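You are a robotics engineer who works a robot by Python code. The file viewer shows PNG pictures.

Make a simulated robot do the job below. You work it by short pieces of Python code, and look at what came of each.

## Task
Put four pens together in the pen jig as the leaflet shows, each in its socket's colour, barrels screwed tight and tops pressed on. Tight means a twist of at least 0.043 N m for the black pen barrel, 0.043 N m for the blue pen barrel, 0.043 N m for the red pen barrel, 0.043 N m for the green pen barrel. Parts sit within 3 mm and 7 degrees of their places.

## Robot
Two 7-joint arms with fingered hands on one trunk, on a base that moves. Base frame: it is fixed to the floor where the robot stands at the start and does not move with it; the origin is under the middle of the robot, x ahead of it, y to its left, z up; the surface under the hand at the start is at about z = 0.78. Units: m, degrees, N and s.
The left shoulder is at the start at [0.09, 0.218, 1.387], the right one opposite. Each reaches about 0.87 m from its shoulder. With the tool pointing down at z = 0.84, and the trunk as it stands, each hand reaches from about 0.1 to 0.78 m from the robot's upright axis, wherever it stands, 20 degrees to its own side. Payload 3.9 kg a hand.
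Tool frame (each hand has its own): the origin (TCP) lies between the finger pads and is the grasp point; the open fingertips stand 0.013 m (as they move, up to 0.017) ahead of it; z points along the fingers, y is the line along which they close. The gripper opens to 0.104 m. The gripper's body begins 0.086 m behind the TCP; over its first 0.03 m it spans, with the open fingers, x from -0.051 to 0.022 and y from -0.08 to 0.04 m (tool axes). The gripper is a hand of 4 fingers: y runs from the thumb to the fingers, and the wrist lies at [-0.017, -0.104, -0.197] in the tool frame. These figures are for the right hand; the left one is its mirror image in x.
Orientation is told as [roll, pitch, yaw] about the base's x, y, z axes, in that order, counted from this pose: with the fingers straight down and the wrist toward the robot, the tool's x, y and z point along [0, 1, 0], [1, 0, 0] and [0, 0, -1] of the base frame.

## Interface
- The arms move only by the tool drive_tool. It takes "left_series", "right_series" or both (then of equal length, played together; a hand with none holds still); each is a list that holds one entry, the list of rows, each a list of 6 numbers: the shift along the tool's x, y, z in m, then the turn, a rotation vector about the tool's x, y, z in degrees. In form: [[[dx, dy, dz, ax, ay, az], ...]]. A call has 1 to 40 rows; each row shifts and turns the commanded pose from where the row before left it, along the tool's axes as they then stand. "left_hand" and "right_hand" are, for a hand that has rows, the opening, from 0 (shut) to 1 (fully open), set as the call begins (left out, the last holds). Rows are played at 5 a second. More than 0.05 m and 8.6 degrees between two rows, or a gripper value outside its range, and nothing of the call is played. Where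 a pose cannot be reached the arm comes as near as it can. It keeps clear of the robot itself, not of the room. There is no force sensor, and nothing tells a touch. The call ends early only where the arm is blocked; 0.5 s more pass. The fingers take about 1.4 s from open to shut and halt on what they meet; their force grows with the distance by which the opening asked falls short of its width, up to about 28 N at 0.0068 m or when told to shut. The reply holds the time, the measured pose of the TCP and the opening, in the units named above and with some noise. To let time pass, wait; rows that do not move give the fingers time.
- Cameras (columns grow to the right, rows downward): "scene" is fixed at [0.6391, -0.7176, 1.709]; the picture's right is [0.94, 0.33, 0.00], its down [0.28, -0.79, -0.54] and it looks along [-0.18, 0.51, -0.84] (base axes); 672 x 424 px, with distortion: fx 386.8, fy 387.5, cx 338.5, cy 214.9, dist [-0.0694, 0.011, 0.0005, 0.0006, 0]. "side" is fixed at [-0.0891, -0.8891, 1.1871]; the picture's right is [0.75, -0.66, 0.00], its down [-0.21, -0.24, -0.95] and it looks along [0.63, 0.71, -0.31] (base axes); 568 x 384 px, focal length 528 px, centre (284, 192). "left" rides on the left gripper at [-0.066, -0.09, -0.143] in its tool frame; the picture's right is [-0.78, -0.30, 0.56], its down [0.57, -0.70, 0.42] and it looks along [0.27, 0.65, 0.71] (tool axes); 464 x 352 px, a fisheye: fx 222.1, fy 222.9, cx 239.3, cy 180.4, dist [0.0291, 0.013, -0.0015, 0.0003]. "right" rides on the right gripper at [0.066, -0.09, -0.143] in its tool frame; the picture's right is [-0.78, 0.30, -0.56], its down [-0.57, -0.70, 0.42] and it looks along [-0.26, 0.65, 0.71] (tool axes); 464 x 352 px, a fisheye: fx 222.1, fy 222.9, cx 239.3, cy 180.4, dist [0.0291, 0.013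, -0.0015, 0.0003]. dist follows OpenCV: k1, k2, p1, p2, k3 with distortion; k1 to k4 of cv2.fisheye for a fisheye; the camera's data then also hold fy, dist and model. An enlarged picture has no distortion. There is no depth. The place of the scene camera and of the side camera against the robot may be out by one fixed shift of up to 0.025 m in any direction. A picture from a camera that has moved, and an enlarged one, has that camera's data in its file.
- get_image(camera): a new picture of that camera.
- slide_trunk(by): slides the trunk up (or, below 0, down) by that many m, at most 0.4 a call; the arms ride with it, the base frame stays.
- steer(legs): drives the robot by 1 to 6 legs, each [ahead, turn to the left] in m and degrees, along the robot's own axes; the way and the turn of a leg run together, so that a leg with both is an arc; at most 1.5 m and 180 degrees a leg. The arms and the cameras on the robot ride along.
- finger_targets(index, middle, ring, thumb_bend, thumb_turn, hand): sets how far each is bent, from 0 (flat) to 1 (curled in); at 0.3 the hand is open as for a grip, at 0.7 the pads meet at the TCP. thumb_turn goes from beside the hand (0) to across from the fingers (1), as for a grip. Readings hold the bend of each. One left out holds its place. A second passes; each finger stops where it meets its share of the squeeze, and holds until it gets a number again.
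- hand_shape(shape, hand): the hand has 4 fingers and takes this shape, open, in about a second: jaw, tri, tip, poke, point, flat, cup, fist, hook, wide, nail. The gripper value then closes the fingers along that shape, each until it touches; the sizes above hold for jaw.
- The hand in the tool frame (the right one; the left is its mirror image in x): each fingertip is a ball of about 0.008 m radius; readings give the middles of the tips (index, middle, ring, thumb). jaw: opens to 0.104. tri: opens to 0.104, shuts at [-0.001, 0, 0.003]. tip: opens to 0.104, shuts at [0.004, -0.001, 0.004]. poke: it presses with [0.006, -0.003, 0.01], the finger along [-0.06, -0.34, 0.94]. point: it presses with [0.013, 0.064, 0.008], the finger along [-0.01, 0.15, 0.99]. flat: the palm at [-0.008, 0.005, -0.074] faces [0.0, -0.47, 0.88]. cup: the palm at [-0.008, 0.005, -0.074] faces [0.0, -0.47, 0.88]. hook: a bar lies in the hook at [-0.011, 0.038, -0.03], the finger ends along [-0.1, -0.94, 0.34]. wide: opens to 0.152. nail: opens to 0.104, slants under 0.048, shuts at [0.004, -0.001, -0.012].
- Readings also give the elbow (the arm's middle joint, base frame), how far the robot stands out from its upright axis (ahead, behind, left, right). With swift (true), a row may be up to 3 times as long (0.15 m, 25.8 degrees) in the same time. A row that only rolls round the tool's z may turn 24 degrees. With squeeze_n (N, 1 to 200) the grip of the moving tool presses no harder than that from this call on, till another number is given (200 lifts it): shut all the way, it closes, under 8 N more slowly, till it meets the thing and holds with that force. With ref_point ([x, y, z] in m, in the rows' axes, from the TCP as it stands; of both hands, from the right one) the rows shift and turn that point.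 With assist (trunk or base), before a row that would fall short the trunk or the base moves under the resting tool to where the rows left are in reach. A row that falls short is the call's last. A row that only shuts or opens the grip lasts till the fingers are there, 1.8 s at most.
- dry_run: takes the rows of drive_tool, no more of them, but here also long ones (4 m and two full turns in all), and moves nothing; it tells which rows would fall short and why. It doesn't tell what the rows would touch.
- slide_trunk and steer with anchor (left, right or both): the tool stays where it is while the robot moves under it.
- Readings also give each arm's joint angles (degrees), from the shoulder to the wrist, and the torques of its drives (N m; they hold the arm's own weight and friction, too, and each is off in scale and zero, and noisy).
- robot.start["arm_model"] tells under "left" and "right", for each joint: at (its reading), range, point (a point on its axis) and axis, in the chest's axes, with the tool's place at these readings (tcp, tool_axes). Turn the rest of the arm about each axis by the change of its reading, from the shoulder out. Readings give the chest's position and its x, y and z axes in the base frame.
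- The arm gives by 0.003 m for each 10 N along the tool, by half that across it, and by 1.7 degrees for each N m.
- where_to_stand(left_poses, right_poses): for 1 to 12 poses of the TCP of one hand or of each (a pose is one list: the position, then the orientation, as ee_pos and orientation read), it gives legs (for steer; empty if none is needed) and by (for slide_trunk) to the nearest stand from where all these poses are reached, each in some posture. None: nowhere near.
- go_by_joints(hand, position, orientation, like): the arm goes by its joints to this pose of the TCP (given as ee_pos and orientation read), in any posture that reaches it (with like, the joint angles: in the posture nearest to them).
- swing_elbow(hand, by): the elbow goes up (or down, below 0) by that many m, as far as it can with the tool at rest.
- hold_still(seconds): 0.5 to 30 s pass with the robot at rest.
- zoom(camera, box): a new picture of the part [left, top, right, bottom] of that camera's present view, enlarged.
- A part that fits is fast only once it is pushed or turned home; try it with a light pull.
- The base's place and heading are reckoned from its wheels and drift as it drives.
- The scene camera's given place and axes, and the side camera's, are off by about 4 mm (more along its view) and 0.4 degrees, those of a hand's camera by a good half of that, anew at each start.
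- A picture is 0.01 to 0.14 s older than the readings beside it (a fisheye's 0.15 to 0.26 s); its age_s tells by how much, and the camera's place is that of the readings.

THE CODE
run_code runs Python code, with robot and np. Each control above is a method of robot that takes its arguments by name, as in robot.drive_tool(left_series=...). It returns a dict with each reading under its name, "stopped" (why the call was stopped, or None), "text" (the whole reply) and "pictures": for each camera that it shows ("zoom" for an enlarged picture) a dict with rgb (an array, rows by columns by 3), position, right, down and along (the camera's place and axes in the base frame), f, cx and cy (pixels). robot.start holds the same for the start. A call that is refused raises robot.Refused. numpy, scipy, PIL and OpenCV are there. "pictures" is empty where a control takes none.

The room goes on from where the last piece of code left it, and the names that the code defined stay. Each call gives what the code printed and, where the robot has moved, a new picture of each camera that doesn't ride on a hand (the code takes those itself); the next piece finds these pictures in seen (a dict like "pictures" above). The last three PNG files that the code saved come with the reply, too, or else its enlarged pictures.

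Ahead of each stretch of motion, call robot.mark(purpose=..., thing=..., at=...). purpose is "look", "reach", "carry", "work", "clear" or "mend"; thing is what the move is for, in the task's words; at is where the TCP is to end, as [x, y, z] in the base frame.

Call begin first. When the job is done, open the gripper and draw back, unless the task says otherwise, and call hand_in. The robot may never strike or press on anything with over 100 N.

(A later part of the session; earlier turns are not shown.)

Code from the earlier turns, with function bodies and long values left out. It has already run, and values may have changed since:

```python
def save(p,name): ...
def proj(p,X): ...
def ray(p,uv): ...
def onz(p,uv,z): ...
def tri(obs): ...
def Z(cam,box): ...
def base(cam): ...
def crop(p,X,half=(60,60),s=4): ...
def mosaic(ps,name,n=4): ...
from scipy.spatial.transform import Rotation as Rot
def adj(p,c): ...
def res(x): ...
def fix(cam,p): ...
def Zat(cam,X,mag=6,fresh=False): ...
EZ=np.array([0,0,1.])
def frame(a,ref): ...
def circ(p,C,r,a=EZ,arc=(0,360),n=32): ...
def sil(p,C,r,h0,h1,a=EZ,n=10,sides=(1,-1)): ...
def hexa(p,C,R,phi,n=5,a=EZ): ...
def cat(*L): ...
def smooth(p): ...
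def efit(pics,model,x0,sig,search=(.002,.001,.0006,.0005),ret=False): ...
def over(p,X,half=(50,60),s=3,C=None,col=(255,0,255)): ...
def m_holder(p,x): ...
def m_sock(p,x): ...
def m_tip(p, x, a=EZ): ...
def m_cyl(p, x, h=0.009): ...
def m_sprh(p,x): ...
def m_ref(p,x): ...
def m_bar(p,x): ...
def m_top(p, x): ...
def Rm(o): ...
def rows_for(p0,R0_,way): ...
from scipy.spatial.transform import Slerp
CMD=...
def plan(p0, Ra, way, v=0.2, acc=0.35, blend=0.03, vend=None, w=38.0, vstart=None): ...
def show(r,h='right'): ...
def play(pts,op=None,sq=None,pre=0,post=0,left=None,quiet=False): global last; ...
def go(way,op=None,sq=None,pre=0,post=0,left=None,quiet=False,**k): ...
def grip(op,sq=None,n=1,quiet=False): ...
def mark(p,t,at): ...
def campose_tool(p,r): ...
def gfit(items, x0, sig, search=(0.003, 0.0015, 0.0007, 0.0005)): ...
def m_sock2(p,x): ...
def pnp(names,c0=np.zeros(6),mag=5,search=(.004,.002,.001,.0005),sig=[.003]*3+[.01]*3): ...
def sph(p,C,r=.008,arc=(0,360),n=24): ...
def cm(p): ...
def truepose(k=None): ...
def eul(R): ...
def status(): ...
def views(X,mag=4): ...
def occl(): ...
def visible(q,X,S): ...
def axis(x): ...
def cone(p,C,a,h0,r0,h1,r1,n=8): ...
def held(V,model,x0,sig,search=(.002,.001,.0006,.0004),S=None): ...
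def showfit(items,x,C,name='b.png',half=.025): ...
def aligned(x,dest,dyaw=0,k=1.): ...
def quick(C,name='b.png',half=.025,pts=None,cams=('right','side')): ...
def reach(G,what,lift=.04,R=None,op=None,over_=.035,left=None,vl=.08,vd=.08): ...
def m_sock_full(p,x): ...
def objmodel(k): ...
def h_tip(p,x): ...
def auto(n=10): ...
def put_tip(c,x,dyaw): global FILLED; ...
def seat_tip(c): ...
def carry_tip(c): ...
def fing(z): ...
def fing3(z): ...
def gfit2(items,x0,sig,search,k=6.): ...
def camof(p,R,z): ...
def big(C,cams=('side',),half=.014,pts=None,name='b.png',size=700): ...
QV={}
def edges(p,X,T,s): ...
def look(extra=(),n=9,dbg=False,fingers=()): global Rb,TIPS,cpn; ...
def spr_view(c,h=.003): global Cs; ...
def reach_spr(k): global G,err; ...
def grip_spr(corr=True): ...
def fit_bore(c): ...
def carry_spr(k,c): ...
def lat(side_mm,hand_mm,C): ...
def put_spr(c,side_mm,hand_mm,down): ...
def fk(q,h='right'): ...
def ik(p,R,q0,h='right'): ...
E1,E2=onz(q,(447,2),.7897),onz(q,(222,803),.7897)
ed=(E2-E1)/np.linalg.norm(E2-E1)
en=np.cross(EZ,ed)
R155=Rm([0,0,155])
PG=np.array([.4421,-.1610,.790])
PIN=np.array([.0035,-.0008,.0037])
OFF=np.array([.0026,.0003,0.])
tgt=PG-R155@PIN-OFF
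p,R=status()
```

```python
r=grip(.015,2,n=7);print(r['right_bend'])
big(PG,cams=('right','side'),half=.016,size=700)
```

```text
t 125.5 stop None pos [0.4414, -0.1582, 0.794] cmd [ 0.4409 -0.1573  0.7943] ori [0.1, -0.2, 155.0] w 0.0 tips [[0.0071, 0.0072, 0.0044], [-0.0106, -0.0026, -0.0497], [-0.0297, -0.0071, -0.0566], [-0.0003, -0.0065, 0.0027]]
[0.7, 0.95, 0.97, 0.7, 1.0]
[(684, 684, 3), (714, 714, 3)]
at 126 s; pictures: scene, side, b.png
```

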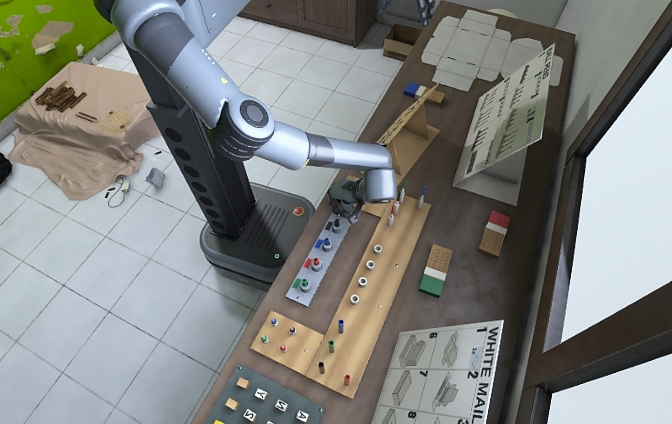

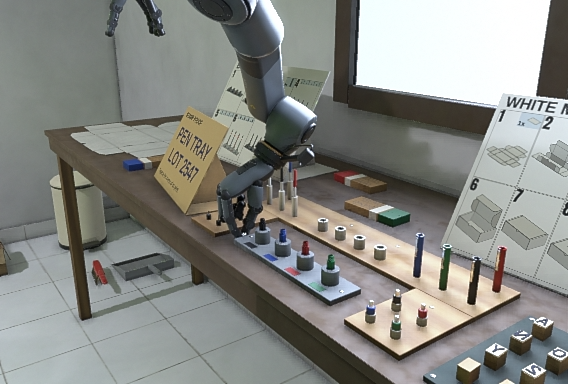

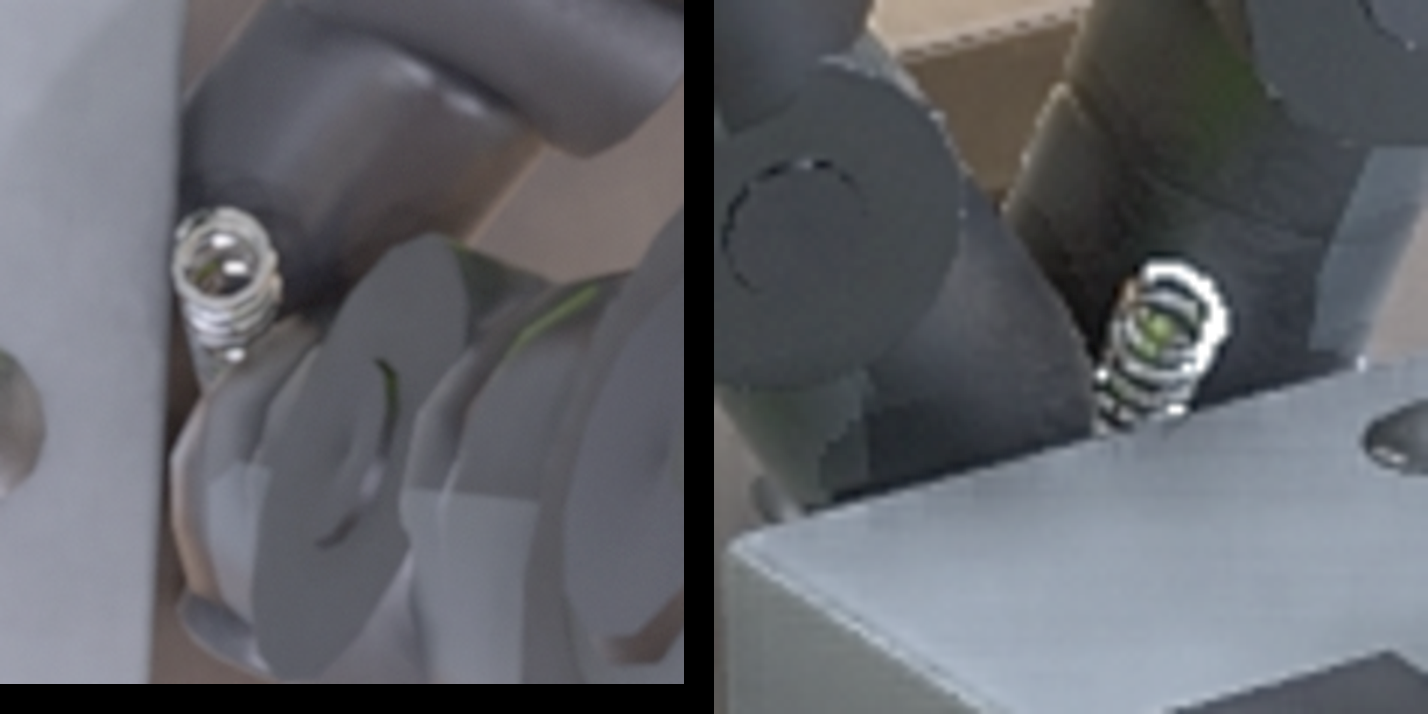

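```python
print(tri([(QV['right'],(225,256)),(QV['side'],(1170-714,310))]))
r=go([(CMD['right'][0]+[.0002,.002,.003],R155,.008)],post=2);print(r['right_bend'])
look(['sock_k','sock_b']);p,R=status();print('err',p+R@PIN-PG)
big(PG,cams=('right','side'),half=.016,size=700)
```

```text
(array([ 0.4408, -0.1704,  0.7956]), [0.00023803473874782233, 0.00023803473874781347])
t 126.6 stop None pos [0.4428, -0.1565, 0.7959] cmd [ 0.4411 -0.1553  0.7973] ori [0.1, -0.2, 155.0] w 0.0 tips [[0.0071, 0.0048, 0.0032], [-0.011, -0.0027, -0.0504], [-0.0299, -0.0068, -0.0575], [0.0001, -0.0037, 0.0014]]
[0.71, 0.96, 0.98, 0.7, 1.0]
pnp ['sock_k', 'sock_b'] q 0.076 tips []
true [ 0.4438 -0.1573  0.7965] true-cmd [ 0.0027 -0.002  -0.0008] true-read [ 0.001  -0.0008  0.0006] eul [  0.2007  -0.2387 155.0088] pinch [ 0.4417 -0.1603  0.7943]
err [0.0009 0.0002 0.0028]
[(678, 678, 3), (714, 714, 3)]
at 127 s; pictures: scene, side, b.png
```

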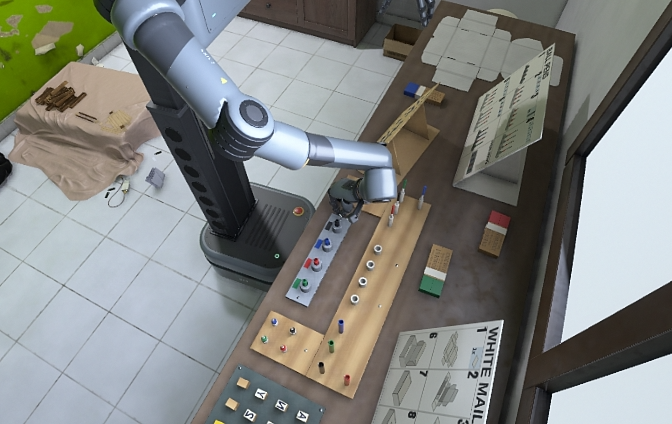

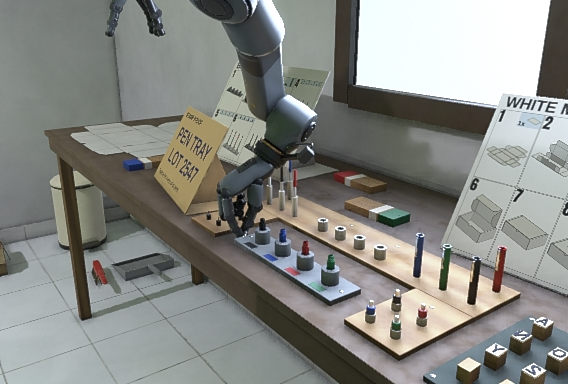

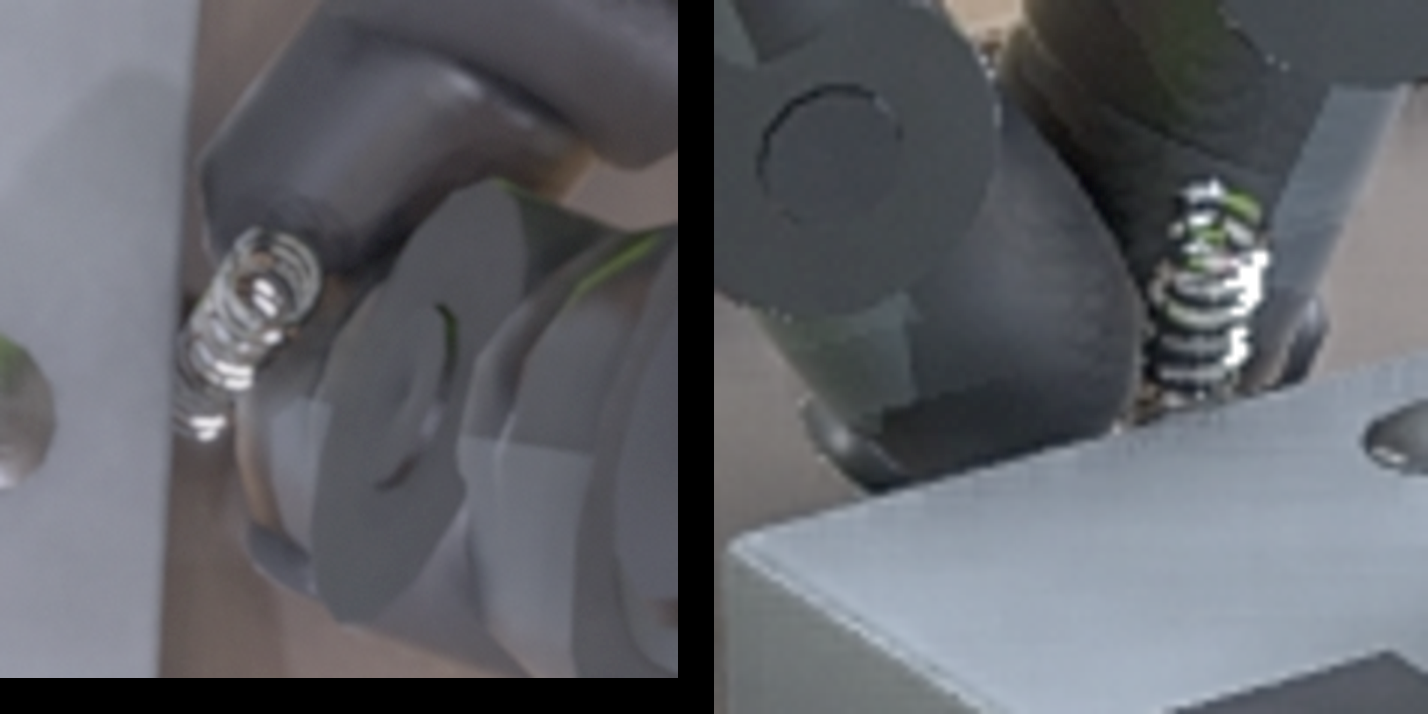

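```python
U,e=tri([(QV['right'],(277,272)),(QV['side'],(1217-714,218))]);print(U,e,(U-E1)@en)
for z in(.7803,.781,.782):
    Lw=onz(QV['right'],(198,405),z);u=U-Lw;print(Lw,(Lw-E1)@en,np.linalg.norm(u),np.degrees(np.arccos(u[2]/np.linalg.norm(u))),np.degrees(np.arctan2(u[1],u[0])),proj(QV['side'],Lw))
print(p+R@TIPS[0],p+R@TIPS[3])
big(U,cams=('scene',),half=.025)
```

```text
[ 0.4432 -0.1704  0.7996] [0.00011853494122032798, 0.00011853494122011736] -0.000978530861372701
[ 0.4427 -0.1632  0.7803] 0.006206684782374728 0.020604450944557182 20.70565330946161 -86.14427349289039 [[402.807 574.306]]
[ 0.4429 -0.1636  0.781 ] 0.005821001381808207 0.019800181001990283 20.273115215644182 -87.98595369418744 [[412.5471 561.0696]]
[ 0.4433 -0.1642  0.782 ] 0.005270025095284635 0.018658187526238247 19.631947937156554 -91.04440698813019 [[426.4739 542.1436]]
[ 0.4364 -0.1617  0.7934] [ 0.4471 -0.159   0.7951]
[(742, 742, 3)]
at 127 s; pictures: b.png
```

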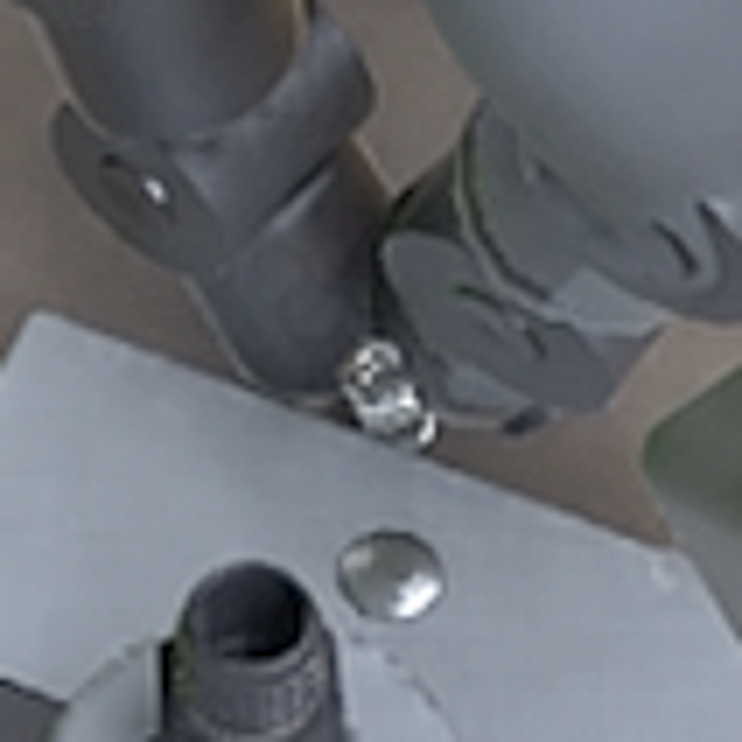

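```python
r=go([(CMD['right'][0]+[0,0.0003,-.002],R155,.006)])
big(PG,cams=('right','side'),half=.016,size=500,name='a.png')
r=grip(.12)
look(['sock_k','sock_b']);p,R=status();print('err',p+R@PIN-PG)
big(PG,cams=('right','side'),half=.016,size=700)
```

```text
t 127.3 stop None pos [0.4422, -0.1564, 0.794] cmd [ 0.4411 -0.155   0.7953] ori [0.1, -0.2, 155.0] w 0.0 tips [[0.0071, 0.0048, 0.0032], [-0.011, -0.0027, -0.0504], [-0.0299, -0.0068, -0.0575], [0.0001, -0.0037, 0.0014]]
[(456, 456, 3), (510, 510, 3)]
t 128.3 stop None pos [0.4423, -0.1568, 0.794] cmd [ 0.4411 -0.155   0.7953] ori [0.1, -0.2, 155.0] w 0.0104 tips [[0.0074, 0.0133, 0.004], [-0.0107, -0.0026, -0.0444], [-0.0297, -0.0065, -0.0548], [0.0, -0.0144, 0.0028]]
pnp ['sock_k', 'sock_b'] q 0.076 tips []
true [ 0.4436 -0.1563  0.7947] true-cmd [ 0.0025 -0.0013 -0.0006] true-read [0.0013 0.0005 0.0007] eul [  0.2049  -0.2375 155.0044] pinch [ 0.4425 -0.1599  0.7913]
err [0.0007 0.0012 0.001 ]
[(690, 690, 3), (714, 714, 3)]
at 128 s; pictures: scene, side, a.png, b.png
```

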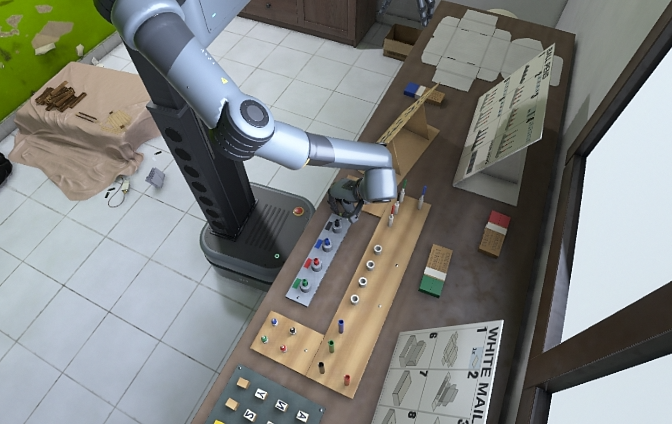

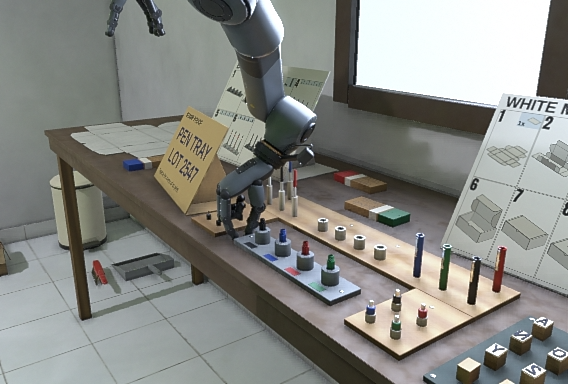

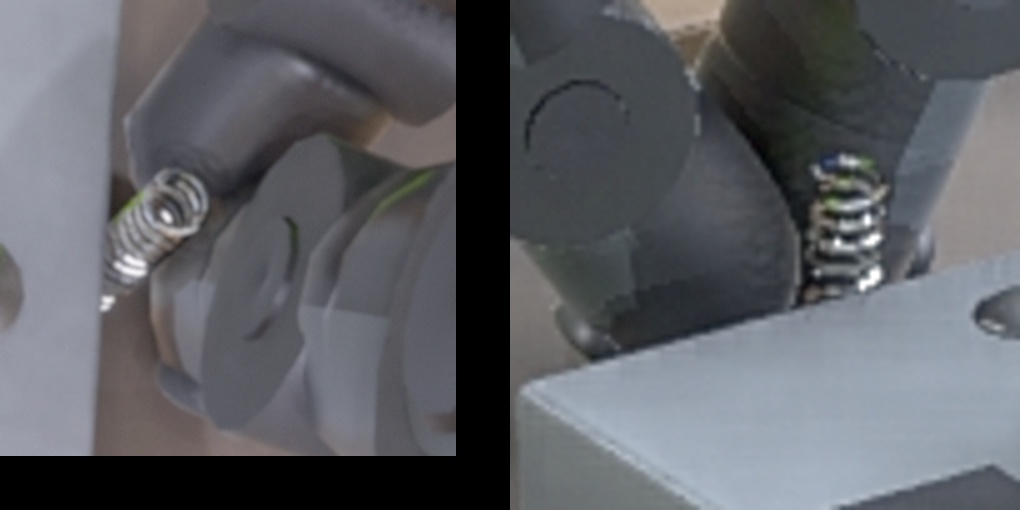

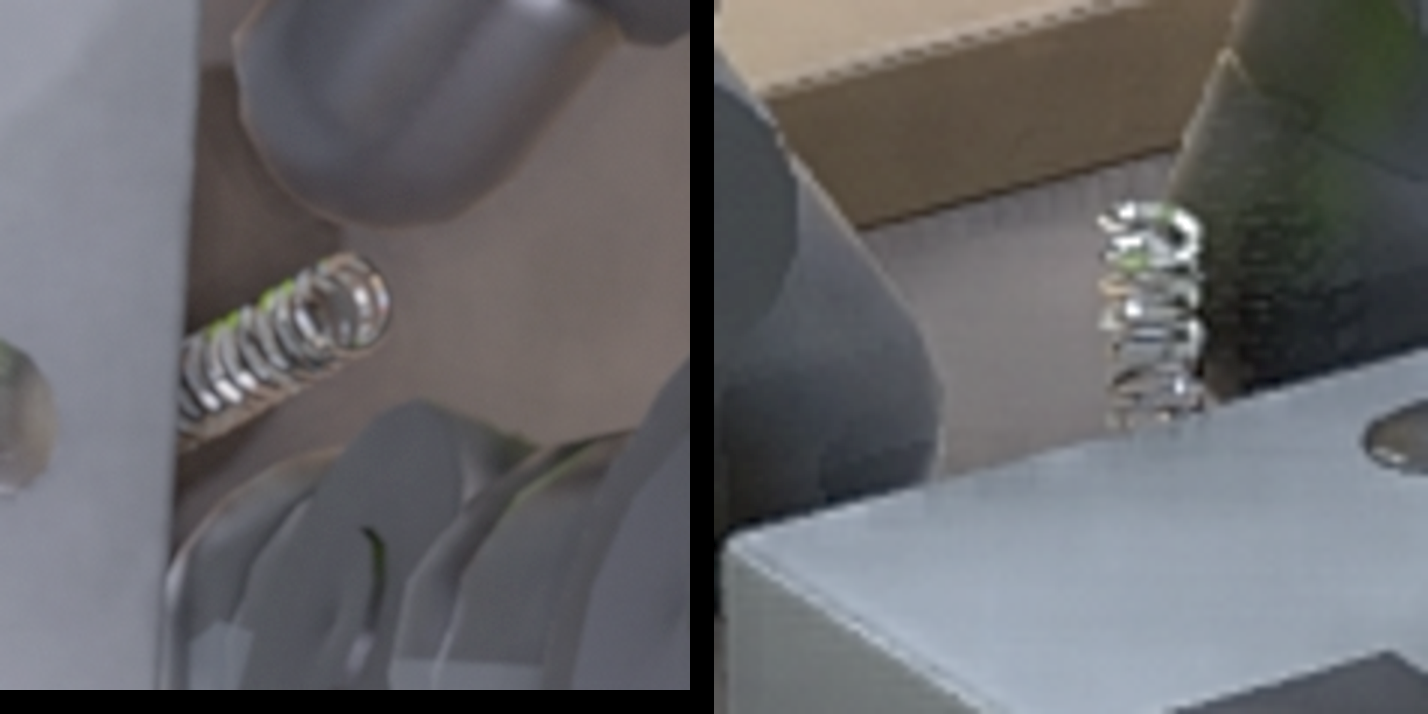

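```python
U,e=tri([(QV['right'],(349,300)),(QV['side'],(1150-714,220))]);print(U,e,(U-E1)@en)
big(PG+[0,-.004,0],cams=('right','side','scene'),half=.014,size=520,pts=lambda q:cat(sil(q,U,.00225,-.018,0),circ(q,U,.00225,n=16),(np.linspace(E1,E2,40),np.zeros((40,3))))[0])
```

```text
[ 0.4431 -0.1658  0.798 ] [3.202030680227347e-05, 3.2020306802384105e-05] 0.003574469351819161
[(606, 606, 3), (540, 540, 3), (522, 522, 3)]
at 128 s; pictures: b.png
```

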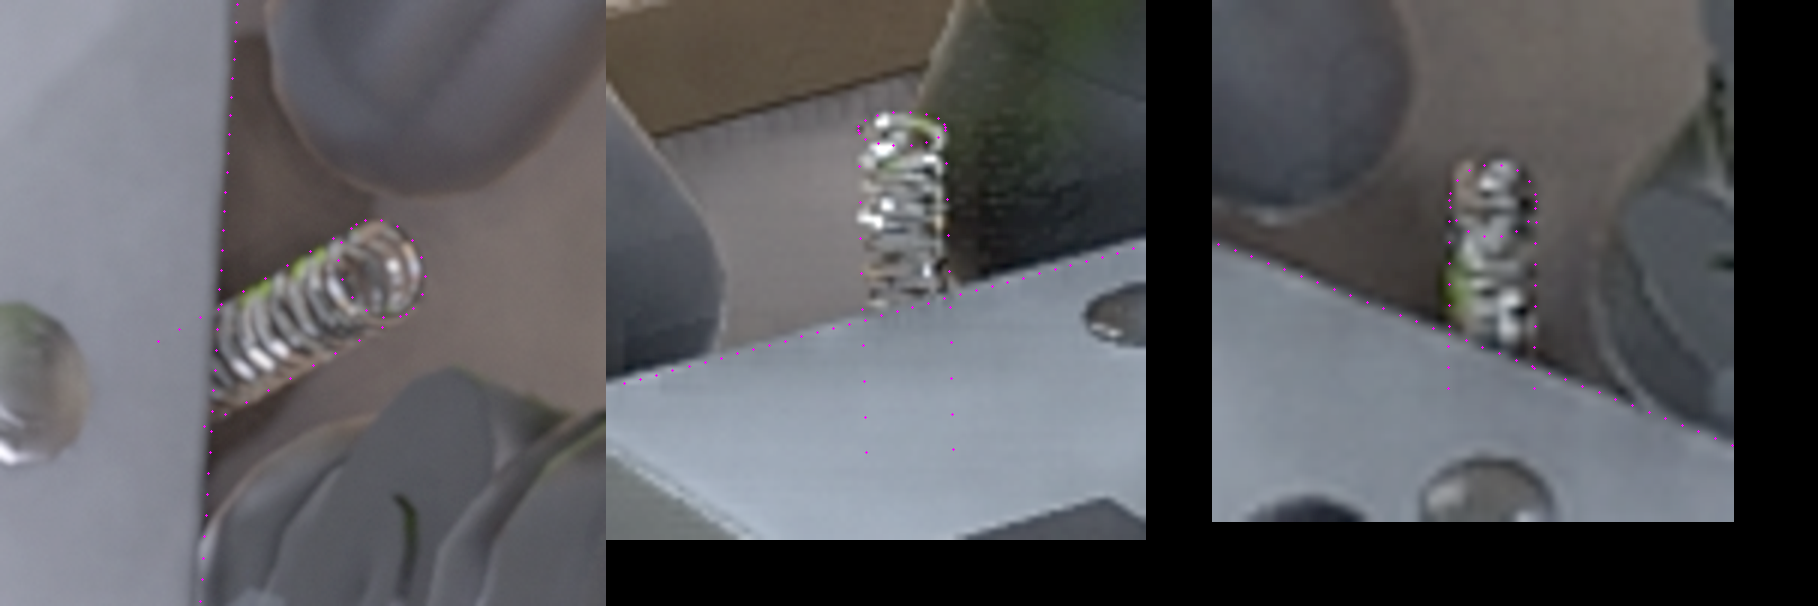

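```python
It=np.array([.0069,.0085,.0043]);Tt=np.array([0,-.0105,.003]);dt=(It-Tt)/np.linalg.norm(It-Tt);PINt=Tt+dt*(.0085+.00215)
def triad(a,b):
    a=a/np.linalg.norm(a);b=b-a*(a@b);b/=np.linalg.norm(b);return np.c_[a,b,np.cross(a,b)]
az=np.radians(179.4);dw=np.array([np.cos(az),np.sin(az),0]);th=np.radians(20)
RT=triad(dw,-EZ*np.cos(th)+en*np.sin(th))@triad(dt,EZ).T;print(eul(RT),PINt)
PT=np.array([U[0],U[1],.7961])+en*.0014
def clear_(p,R,t):
    out=[]
    for c,rr in((t[0],.0074),(t[1],.0085)):
        C=p+R@c;w=(C-E1)@en;out.append([w,C[2],np.hypot(w,C[2]-.7899)-rr])
    return np.round(np.array(out)*1000,1).tolist()
print(clear_(PT-RT@PINt,RT,(It,Tt)),clear_(PT-RT@PINt,RT,(It+[0,.0018,0],Tt-[0,.0018,0])))
p,R=truepose();off=p-CMD['right'][0];cur=p+R@PINt;print(cur,off)
off=np.array([.0025,-.0008,-.0003])
sl=Slerp([0,1],Rot.from_matrix([R155,RT]));pts=[]
for s in np.linspace(0,1,9)[1:]:
    s=s*s*(3-2*s);Rr=sl(s).as_matrix();P=cur+(PT+[0,0,.0025]+en*.0015-cur)*np.array([s,s*s,min(1,s*1.6)]);pts.append((P-Rr@PINt-off,Rr))
print(robot.dry_run(right_series=[rows_for(*CMD['right'],pts)])['text'])
mark('mend','fallen spring',PT-RT@PINt)
r=play(pts)
look(['sock_k','sock_b'],fingers=(0,3),dbg=True);p,R=status();print('err',p+R@PINt-PT,clear_(p,R,TIPS[[0,3]]))
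big(PT,cams=('right','side'),half=.022,size=700,pts=lambda q:np.vstack([fing(q),circ(q,U,.00225,n=16)[0]]))
```

```text
[-17.7206  -9.9658 161.6452] [ 0.0036 -0.0005  0.0037]
[[4.1, 796.1, 0.0], [5.9, 796.1, 0.1]] [[4.5, 796.4, 0.5], [5.5, 795.8, -0.4]]
[ 0.4425 -0.1598  0.7911] [ 0.0025 -0.0013 -0.0006]
every row is in reach
right fingertips at the last pose, as now bent (base frame): [[0.427, -0.162, 0.798], [0.452, -0.167, 0.848], [0.463, -0.155, 0.86], [0.456, -0.164, 0.797]]
t 130.4 stop None pos [0.4429, -0.1592, 0.8009] cmd [ 0.4419 -0.16    0.8035] ori [-17.8, -10.2, 161.5] w 0.0105 tips [[0.0074, 0.0133, 0.004], [-0.0107, -0.0026, -0.0444], [-0.0297, -0.0065, -0.0548], [0.0, -0.0144, 0.0028]]
pnp ['sock_k', 'sock_b', 'spr3'] q 0.083 tips [[0.0077, 0.0134, 0.0041], [-0.0, -0.0145, 0.0027]]
true [ 0.4446 -0.1605  0.8026] true-cmd [ 0.0027 -0.0004 -0.0009] true-read [ 0.0017 -0.0013  0.0017] eul [-17.7797 -10.2196 161.4797] pinch [ 0.4435 -0.1629  0.7981]
err [0.0004 0.0019 0.0019] [[6.3, 798.8, 3.5], [6.8, 797.4, 1.7]]
[(632, 632, 3), (710, 710, 3)]
at 130 s; pictures: scene, side, a.png, b.png
```

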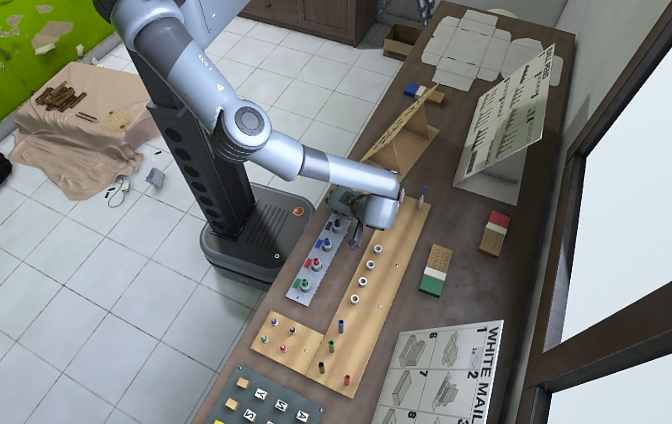

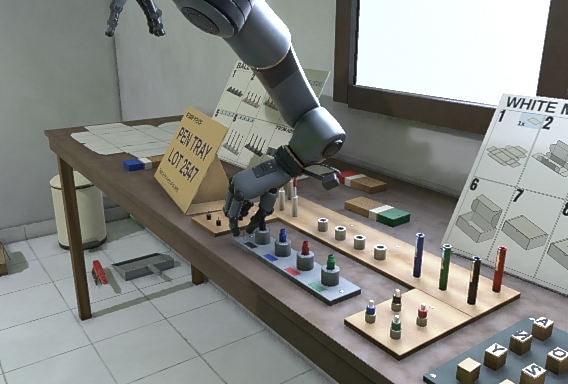

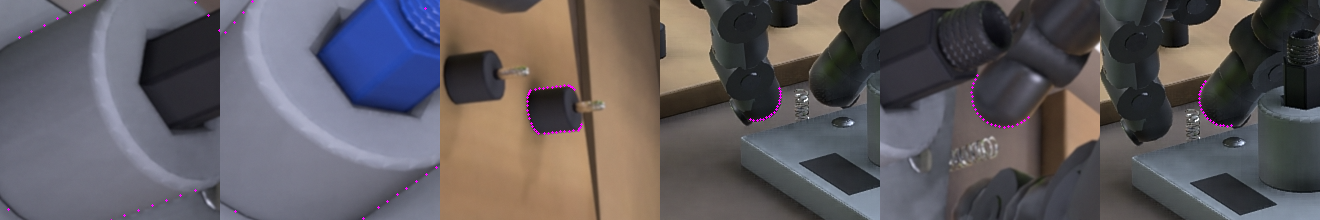

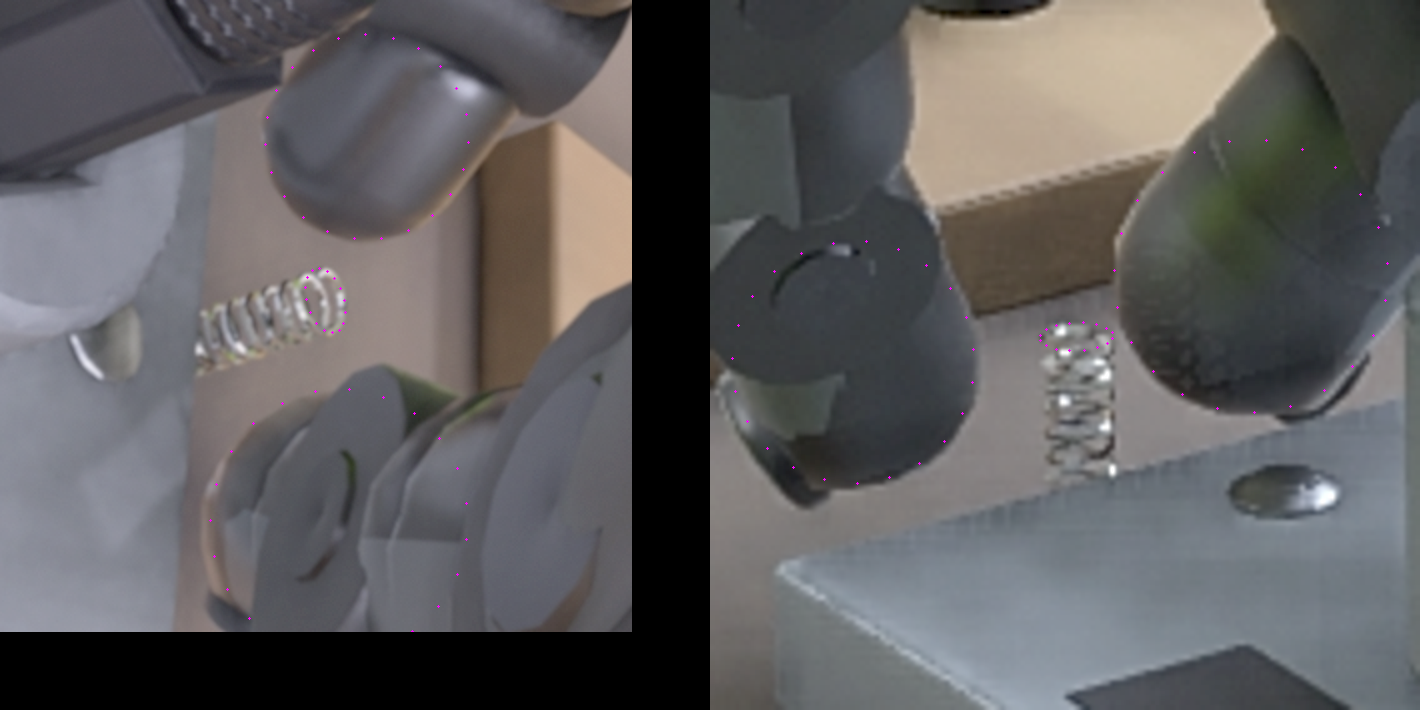

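```python
r=go([(CMD['right'][0]-[.0003,.0015,.0017],RT,.005)],op=.06,sq=1,pre=1)
look(['sock_k','sock_b'],fingers=(0,3));p,R=status();print('err',p+R@PINt-PT,clear_(p,R,TIPS[[0,3]]))
big(PT,cams=('right','side'),half=.018,size=700,pts=lambda q:np.vstack([fing(q),circ(q,U,.00225,n=16)[0]]))
```

```text
t 131.6 stop None pos [0.4416, -0.1627, 0.8007] cmd [ 0.4416 -0.1615  0.8018] ori [-17.6, -10.0, 161.6] w 0.0063 tips [[0.008, 0.0098, 0.0039], [-0.0107, -0.0026, -0.0444], [-0.0297, -0.0065, -0.0548], [-0.0004, -0.0119, 0.0034]]
pnp ['sock_k', 'sock_b'] q 0.106 tips [[0.0078, 0.0104, 0.0037], [-0.0004, -0.012, 0.0033]]
true [ 0.4438 -0.1617  0.8014] true-cmd [ 0.0023 -0.0002 -0.0005] true-read [0.0022 0.001  0.0007] eul [-17.527  -10.0604 161.6096] pinch [ 0.4431 -0.1641  0.7968]
err [-0.0004  0.0006  0.0007] [[4.1, 797.4, 1.1], [6.6, 796.3, 0.8]]
[(774, 774, 3), (696, 696, 3)]
at 132 s; pictures: scene, side, b.png
```

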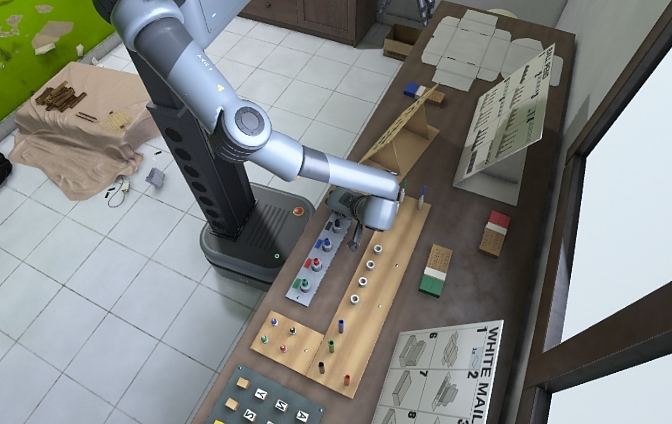

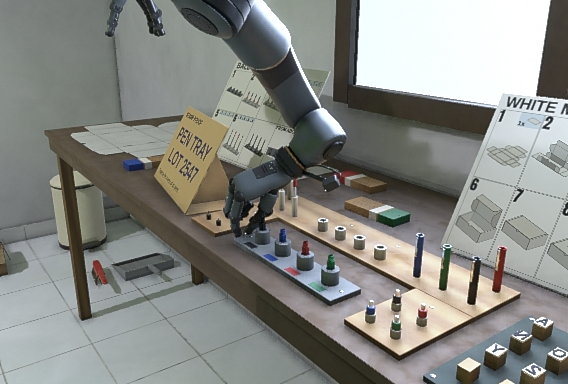

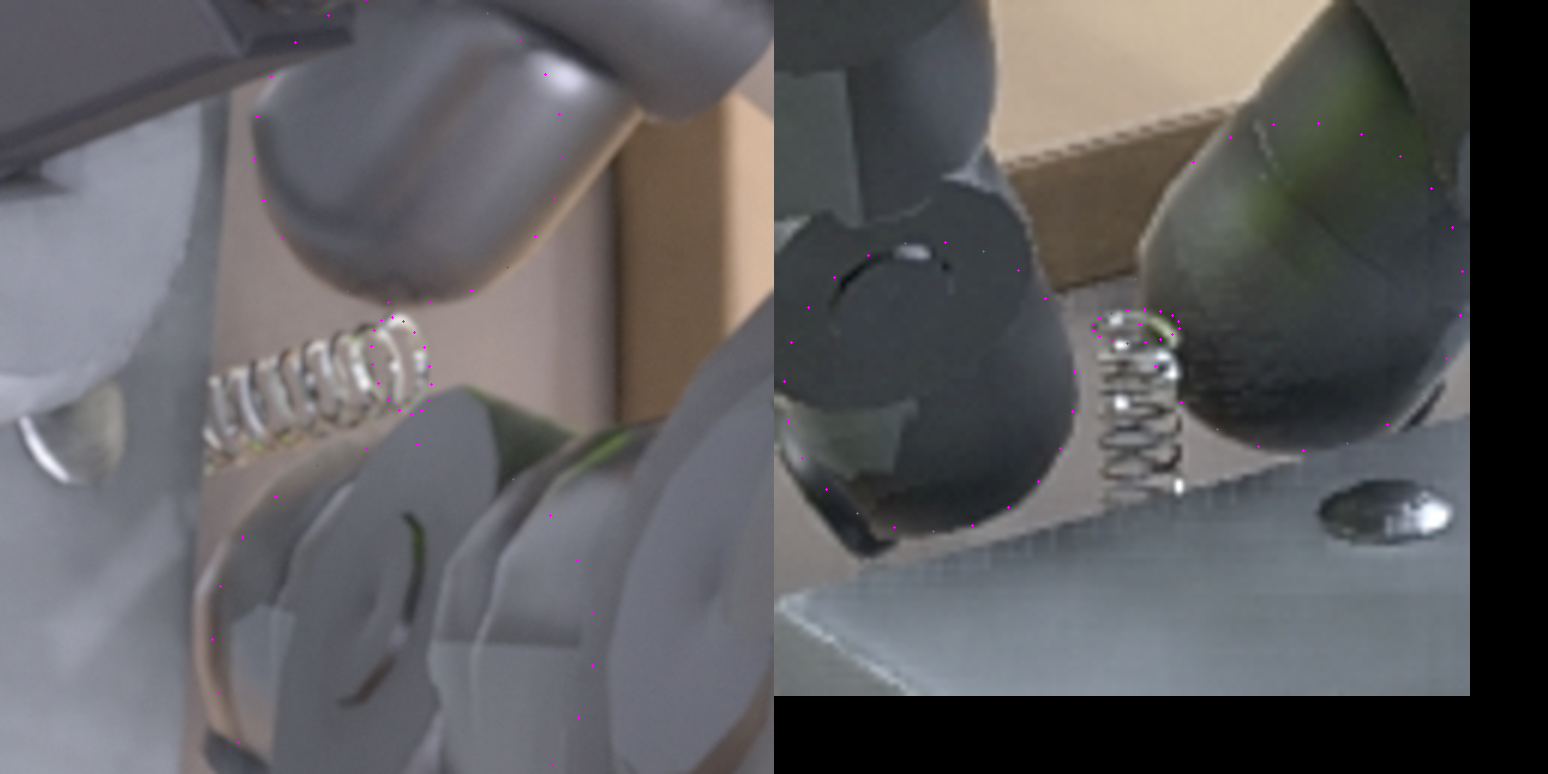

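```python
pc,Rc=CMD['right'];Rx=Rot.from_rotvec(np.radians(-1.5)*en+np.radians(-1.)*EZ).as_matrix()
piv=pc+Rc@PINt;Rn=Rx@Rc;print(Rn@It-Rc@It-(Rn@PINt-Rc@PINt))
r=go([(piv-Rn@PINt+en*.0006-[0,0,.0009],Rn,.004)]);RT2=Rn
look(['sock_k','sock_b'],fingers=(0,3));p,R=status();print('err',p+R@PINt-PT,clear_(p,R,TIPS[[0,3]]))
big(PT,cams=('right','side'),half=.018,size=700,pts=lambda q:np.vstack([fing(q),circ(q,U,.00225,n=16)[0]]))
```

```text
[ 0.      0.0002 -0.0003]
t 132.3 stop None pos [0.443, -0.1615, 0.8005] cmd [ 0.4415 -0.1609  0.801 ] ori [-18.2, -8.7, 160.9] w 0.0062 tips [[0.008, 0.0098, 0.0039], [-0.0107, -0.0026, -0.0444], [-0.0297, -0.0065, -0.0548], [-0.0004, -0.0119, 0.0034]]
pnp ['sock_k', 'sock_b'] q 0.138 tips [[0.0079, 0.0103, 0.0037], [-0.0004, -0.012, 0.0034]]
true [ 0.4442 -0.1613  0.8002] true-cmd [ 0.0026 -0.0004 -0.0008] true-read [ 0.0012  0.0002 -0.0003] eul [-18.1235  -8.7652 160.9127] pinch [ 0.4435 -0.1637  0.7955]
err [ 0.      0.001  -0.0006] [[4.6, 795.8, 0.1], [6.9, 795.3, 0.3]]
[(768, 768, 3), (696, 696, 3)]
at 132 s; pictures: scene, side, b.png
```

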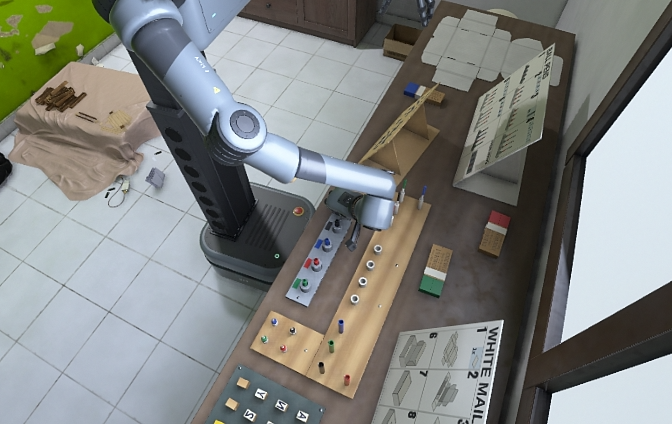

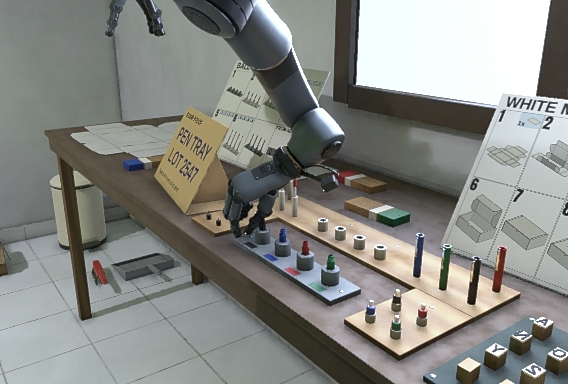

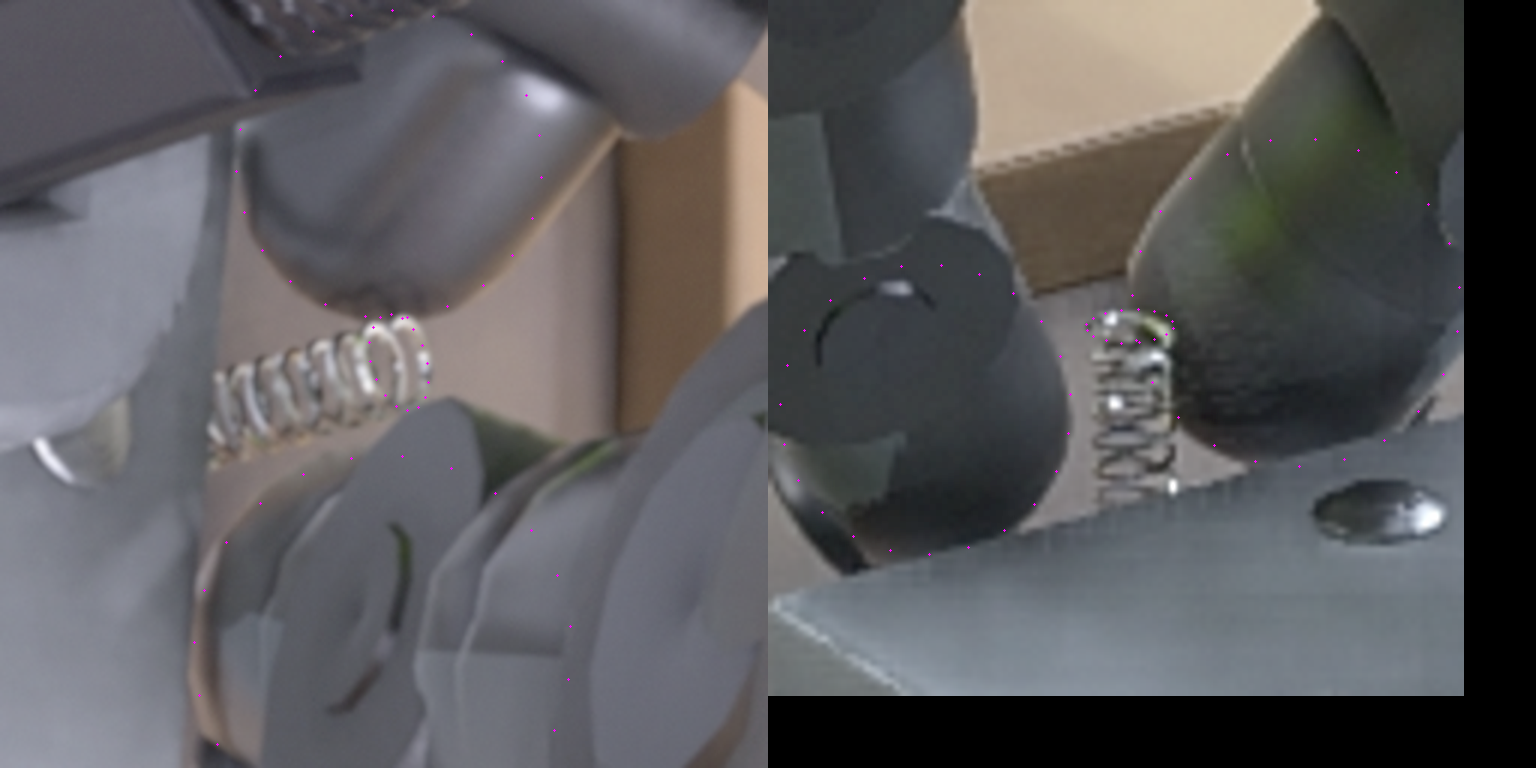

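```python
r=grip(.015,1,n=1);print(r['right_bend'])
big(PT,cams=('right','side'),half=.018,size=700,pts=lambda q:np.vstack([sil(q,U,.00225,-.01,0)[0],circ(q,U,.00225,n=16)[0]]))
```

```text
t 133.0 stop None pos [0.4428, -0.161, 0.8008] cmd [ 0.4415 -0.1609  0.801 ] ori [-18.2, -8.7, 160.9] w 0.0 tips [[0.0067, 0.0059, 0.0056], [-0.0107, -0.0026, -0.0444], [-0.0297, -0.0065, -0.0548], [-0.0001, -0.0066, 0.0035]]
[0.7, 0.93, 0.95, 0.7, 1.0]
[(768, 768, 3), (696, 696, 3)]
at 133 s; pictures: scene, side, b.png
```

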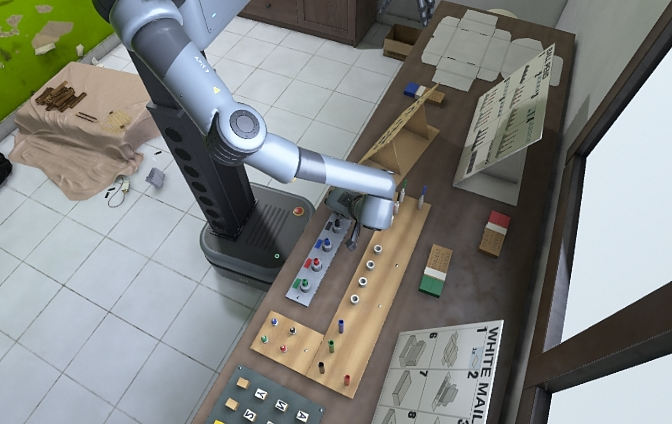

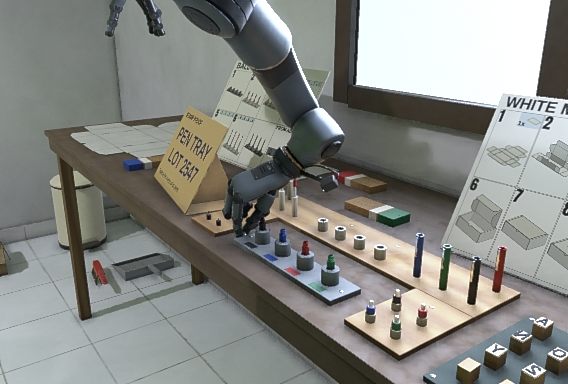

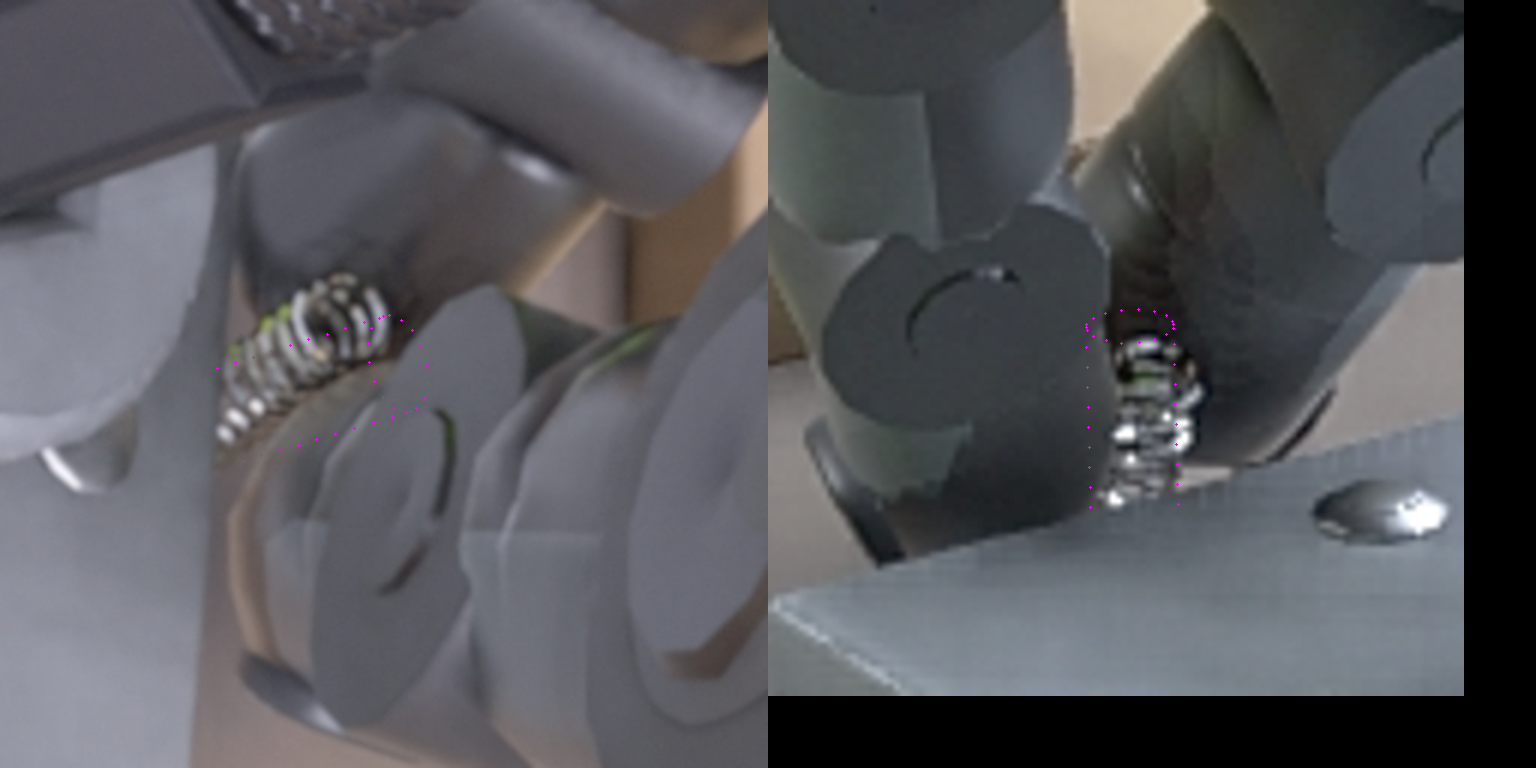

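```python
U,e=tri([(QV['right'],(345,316)),(QV['side'],(1162-768,362))]);print(U,e,(U-E1)@en)
M_,e=tri([(QV['right'],(245,400)),(QV['side'],(1140-768,490))]);print(M_,e,(M_-E1)@en)
look(['sock_k','sock_b']);p,R=status();print(clear_(p,R,TIPS[[0,3]]),p+R@TIPS[0],p+R@TIPS[3])
big(U,cams=('scene',),half=.02,size=500)
```

```text
[ 0.442  -0.1698  0.7978] [0.00020771097725545503, 0.00020771097725548994] -0.0005117570302819441
[ 0.4429 -0.1665  0.7893] [0.00011934994673584208, 0.00011934994673607453] 0.002869611217023839
pnp ['sock_k', 'sock_b'] q 0.078 tips []
true [ 0.4438 -0.1615  0.7999] true-cmd [ 0.0023 -0.0006 -0.001 ] true-read [ 0.001  -0.0005 -0.0009] eul [-18.1034  -8.7541 160.8806] pinch [ 0.4428 -0.163   0.7946]
[[5.1, 793.5, -1.2], [7.7, 795.6, 1.1]] [ 0.4357 -0.1636  0.7935] [ 0.4499 -0.1624  0.7956]
[(504, 504, 3)]
at 133 s; pictures: b.png
```

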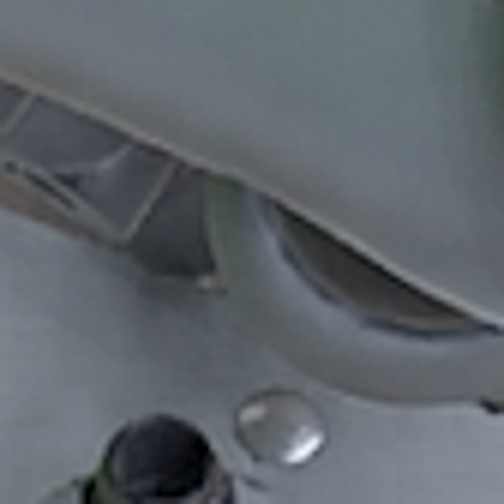

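```python
Ic=np.array([.007,.006,.004]);Tc=np.array([0,-.0065,.0027]);dc=(Ic-Tc)/np.linalg.norm(Ic-Tc);PINc=(Ic+Tc)/2
az=np.radians(174.5);RV=triad(np.array([np.cos(az),np.sin(az),0]),-EZ)@triad(dc,EZ).T;print(eul(RV))
off=np.array([.0025,-.0006,-.0005]);pc,Rc=CMD['right'];cur=pc+off+Rc@PINc;print(cur)
def gop(way,pin,**k):
    # way of (pinch point, R, v): plan in pinch coordinates
    pc,Rc=CMD['right'];op=k.pop('op',None);sq=k.pop('sq',None);post=k.pop('post',0);pre=k.pop('pre',0)
    pts=plan(pc+Rc@pin,Rc,[(np.array(w[0])-off,)+tuple(w[1:]) for w in way],**k)
    return play([(P-Rr@pin,Rr) for P,Rr in pts],op,sq,pre,post)
W=lambda w,z,x=.4425: E1+ed*((x-E1[0]-en[0]*w)/ed[0])+en*w+[0,0,z-E1[2]]
r=gop([(cur+en*.003+[0,0,.002],Rc,.01),(cur+en*.005+[0,0,.016],Rc,.03),(W(-.004,.813),RV,.03)],PINc,blend=.003,w=25)
look(['sock_k','sock_b'],fingers=());p,R=status();print(clear_(p,R,TIPS[[0,3]]))
big(U,cams=('right','side'),half=.018,size=700,pts=lambda q:np.vstack([fing(q),circ(q,U,.00225,n=16)[0]]))
```

```text
[  2.5386  -4.5223 145.1509]
[ 0.4429 -0.1636  0.7962]
t 135.5 stop None pos [0.4435, -0.1701, 0.815] cmd [ 0.4421 -0.1698  0.8167] ori [2.6, -4.3, 145.0] w 0.0 tips [[0.0075, 0.0037, 0.0041], [-0.0115, -0.0029, -0.0477], [-0.0299, -0.0069, -0.0562], [-0.0001, -0.0041, 0.0032]]
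pnp ['sock_k', 'sock_b'] q 0.071 tips []
true [ 0.4452 -0.1702  0.8158] true-cmd [ 0.0032 -0.0004 -0.0009] true-read [ 0.0017 -0.0001  0.0008] eul [  2.7173  -4.3151 145.0158] pinch [ 0.443  -0.1734  0.8123]
[[-5.3, 812.4, 15.7], [-2.5, 812.3, 14.1]]
[(720, 720, 3), (696, 696, 3)]
at 136 s; pictures: scene, side, b.png
```

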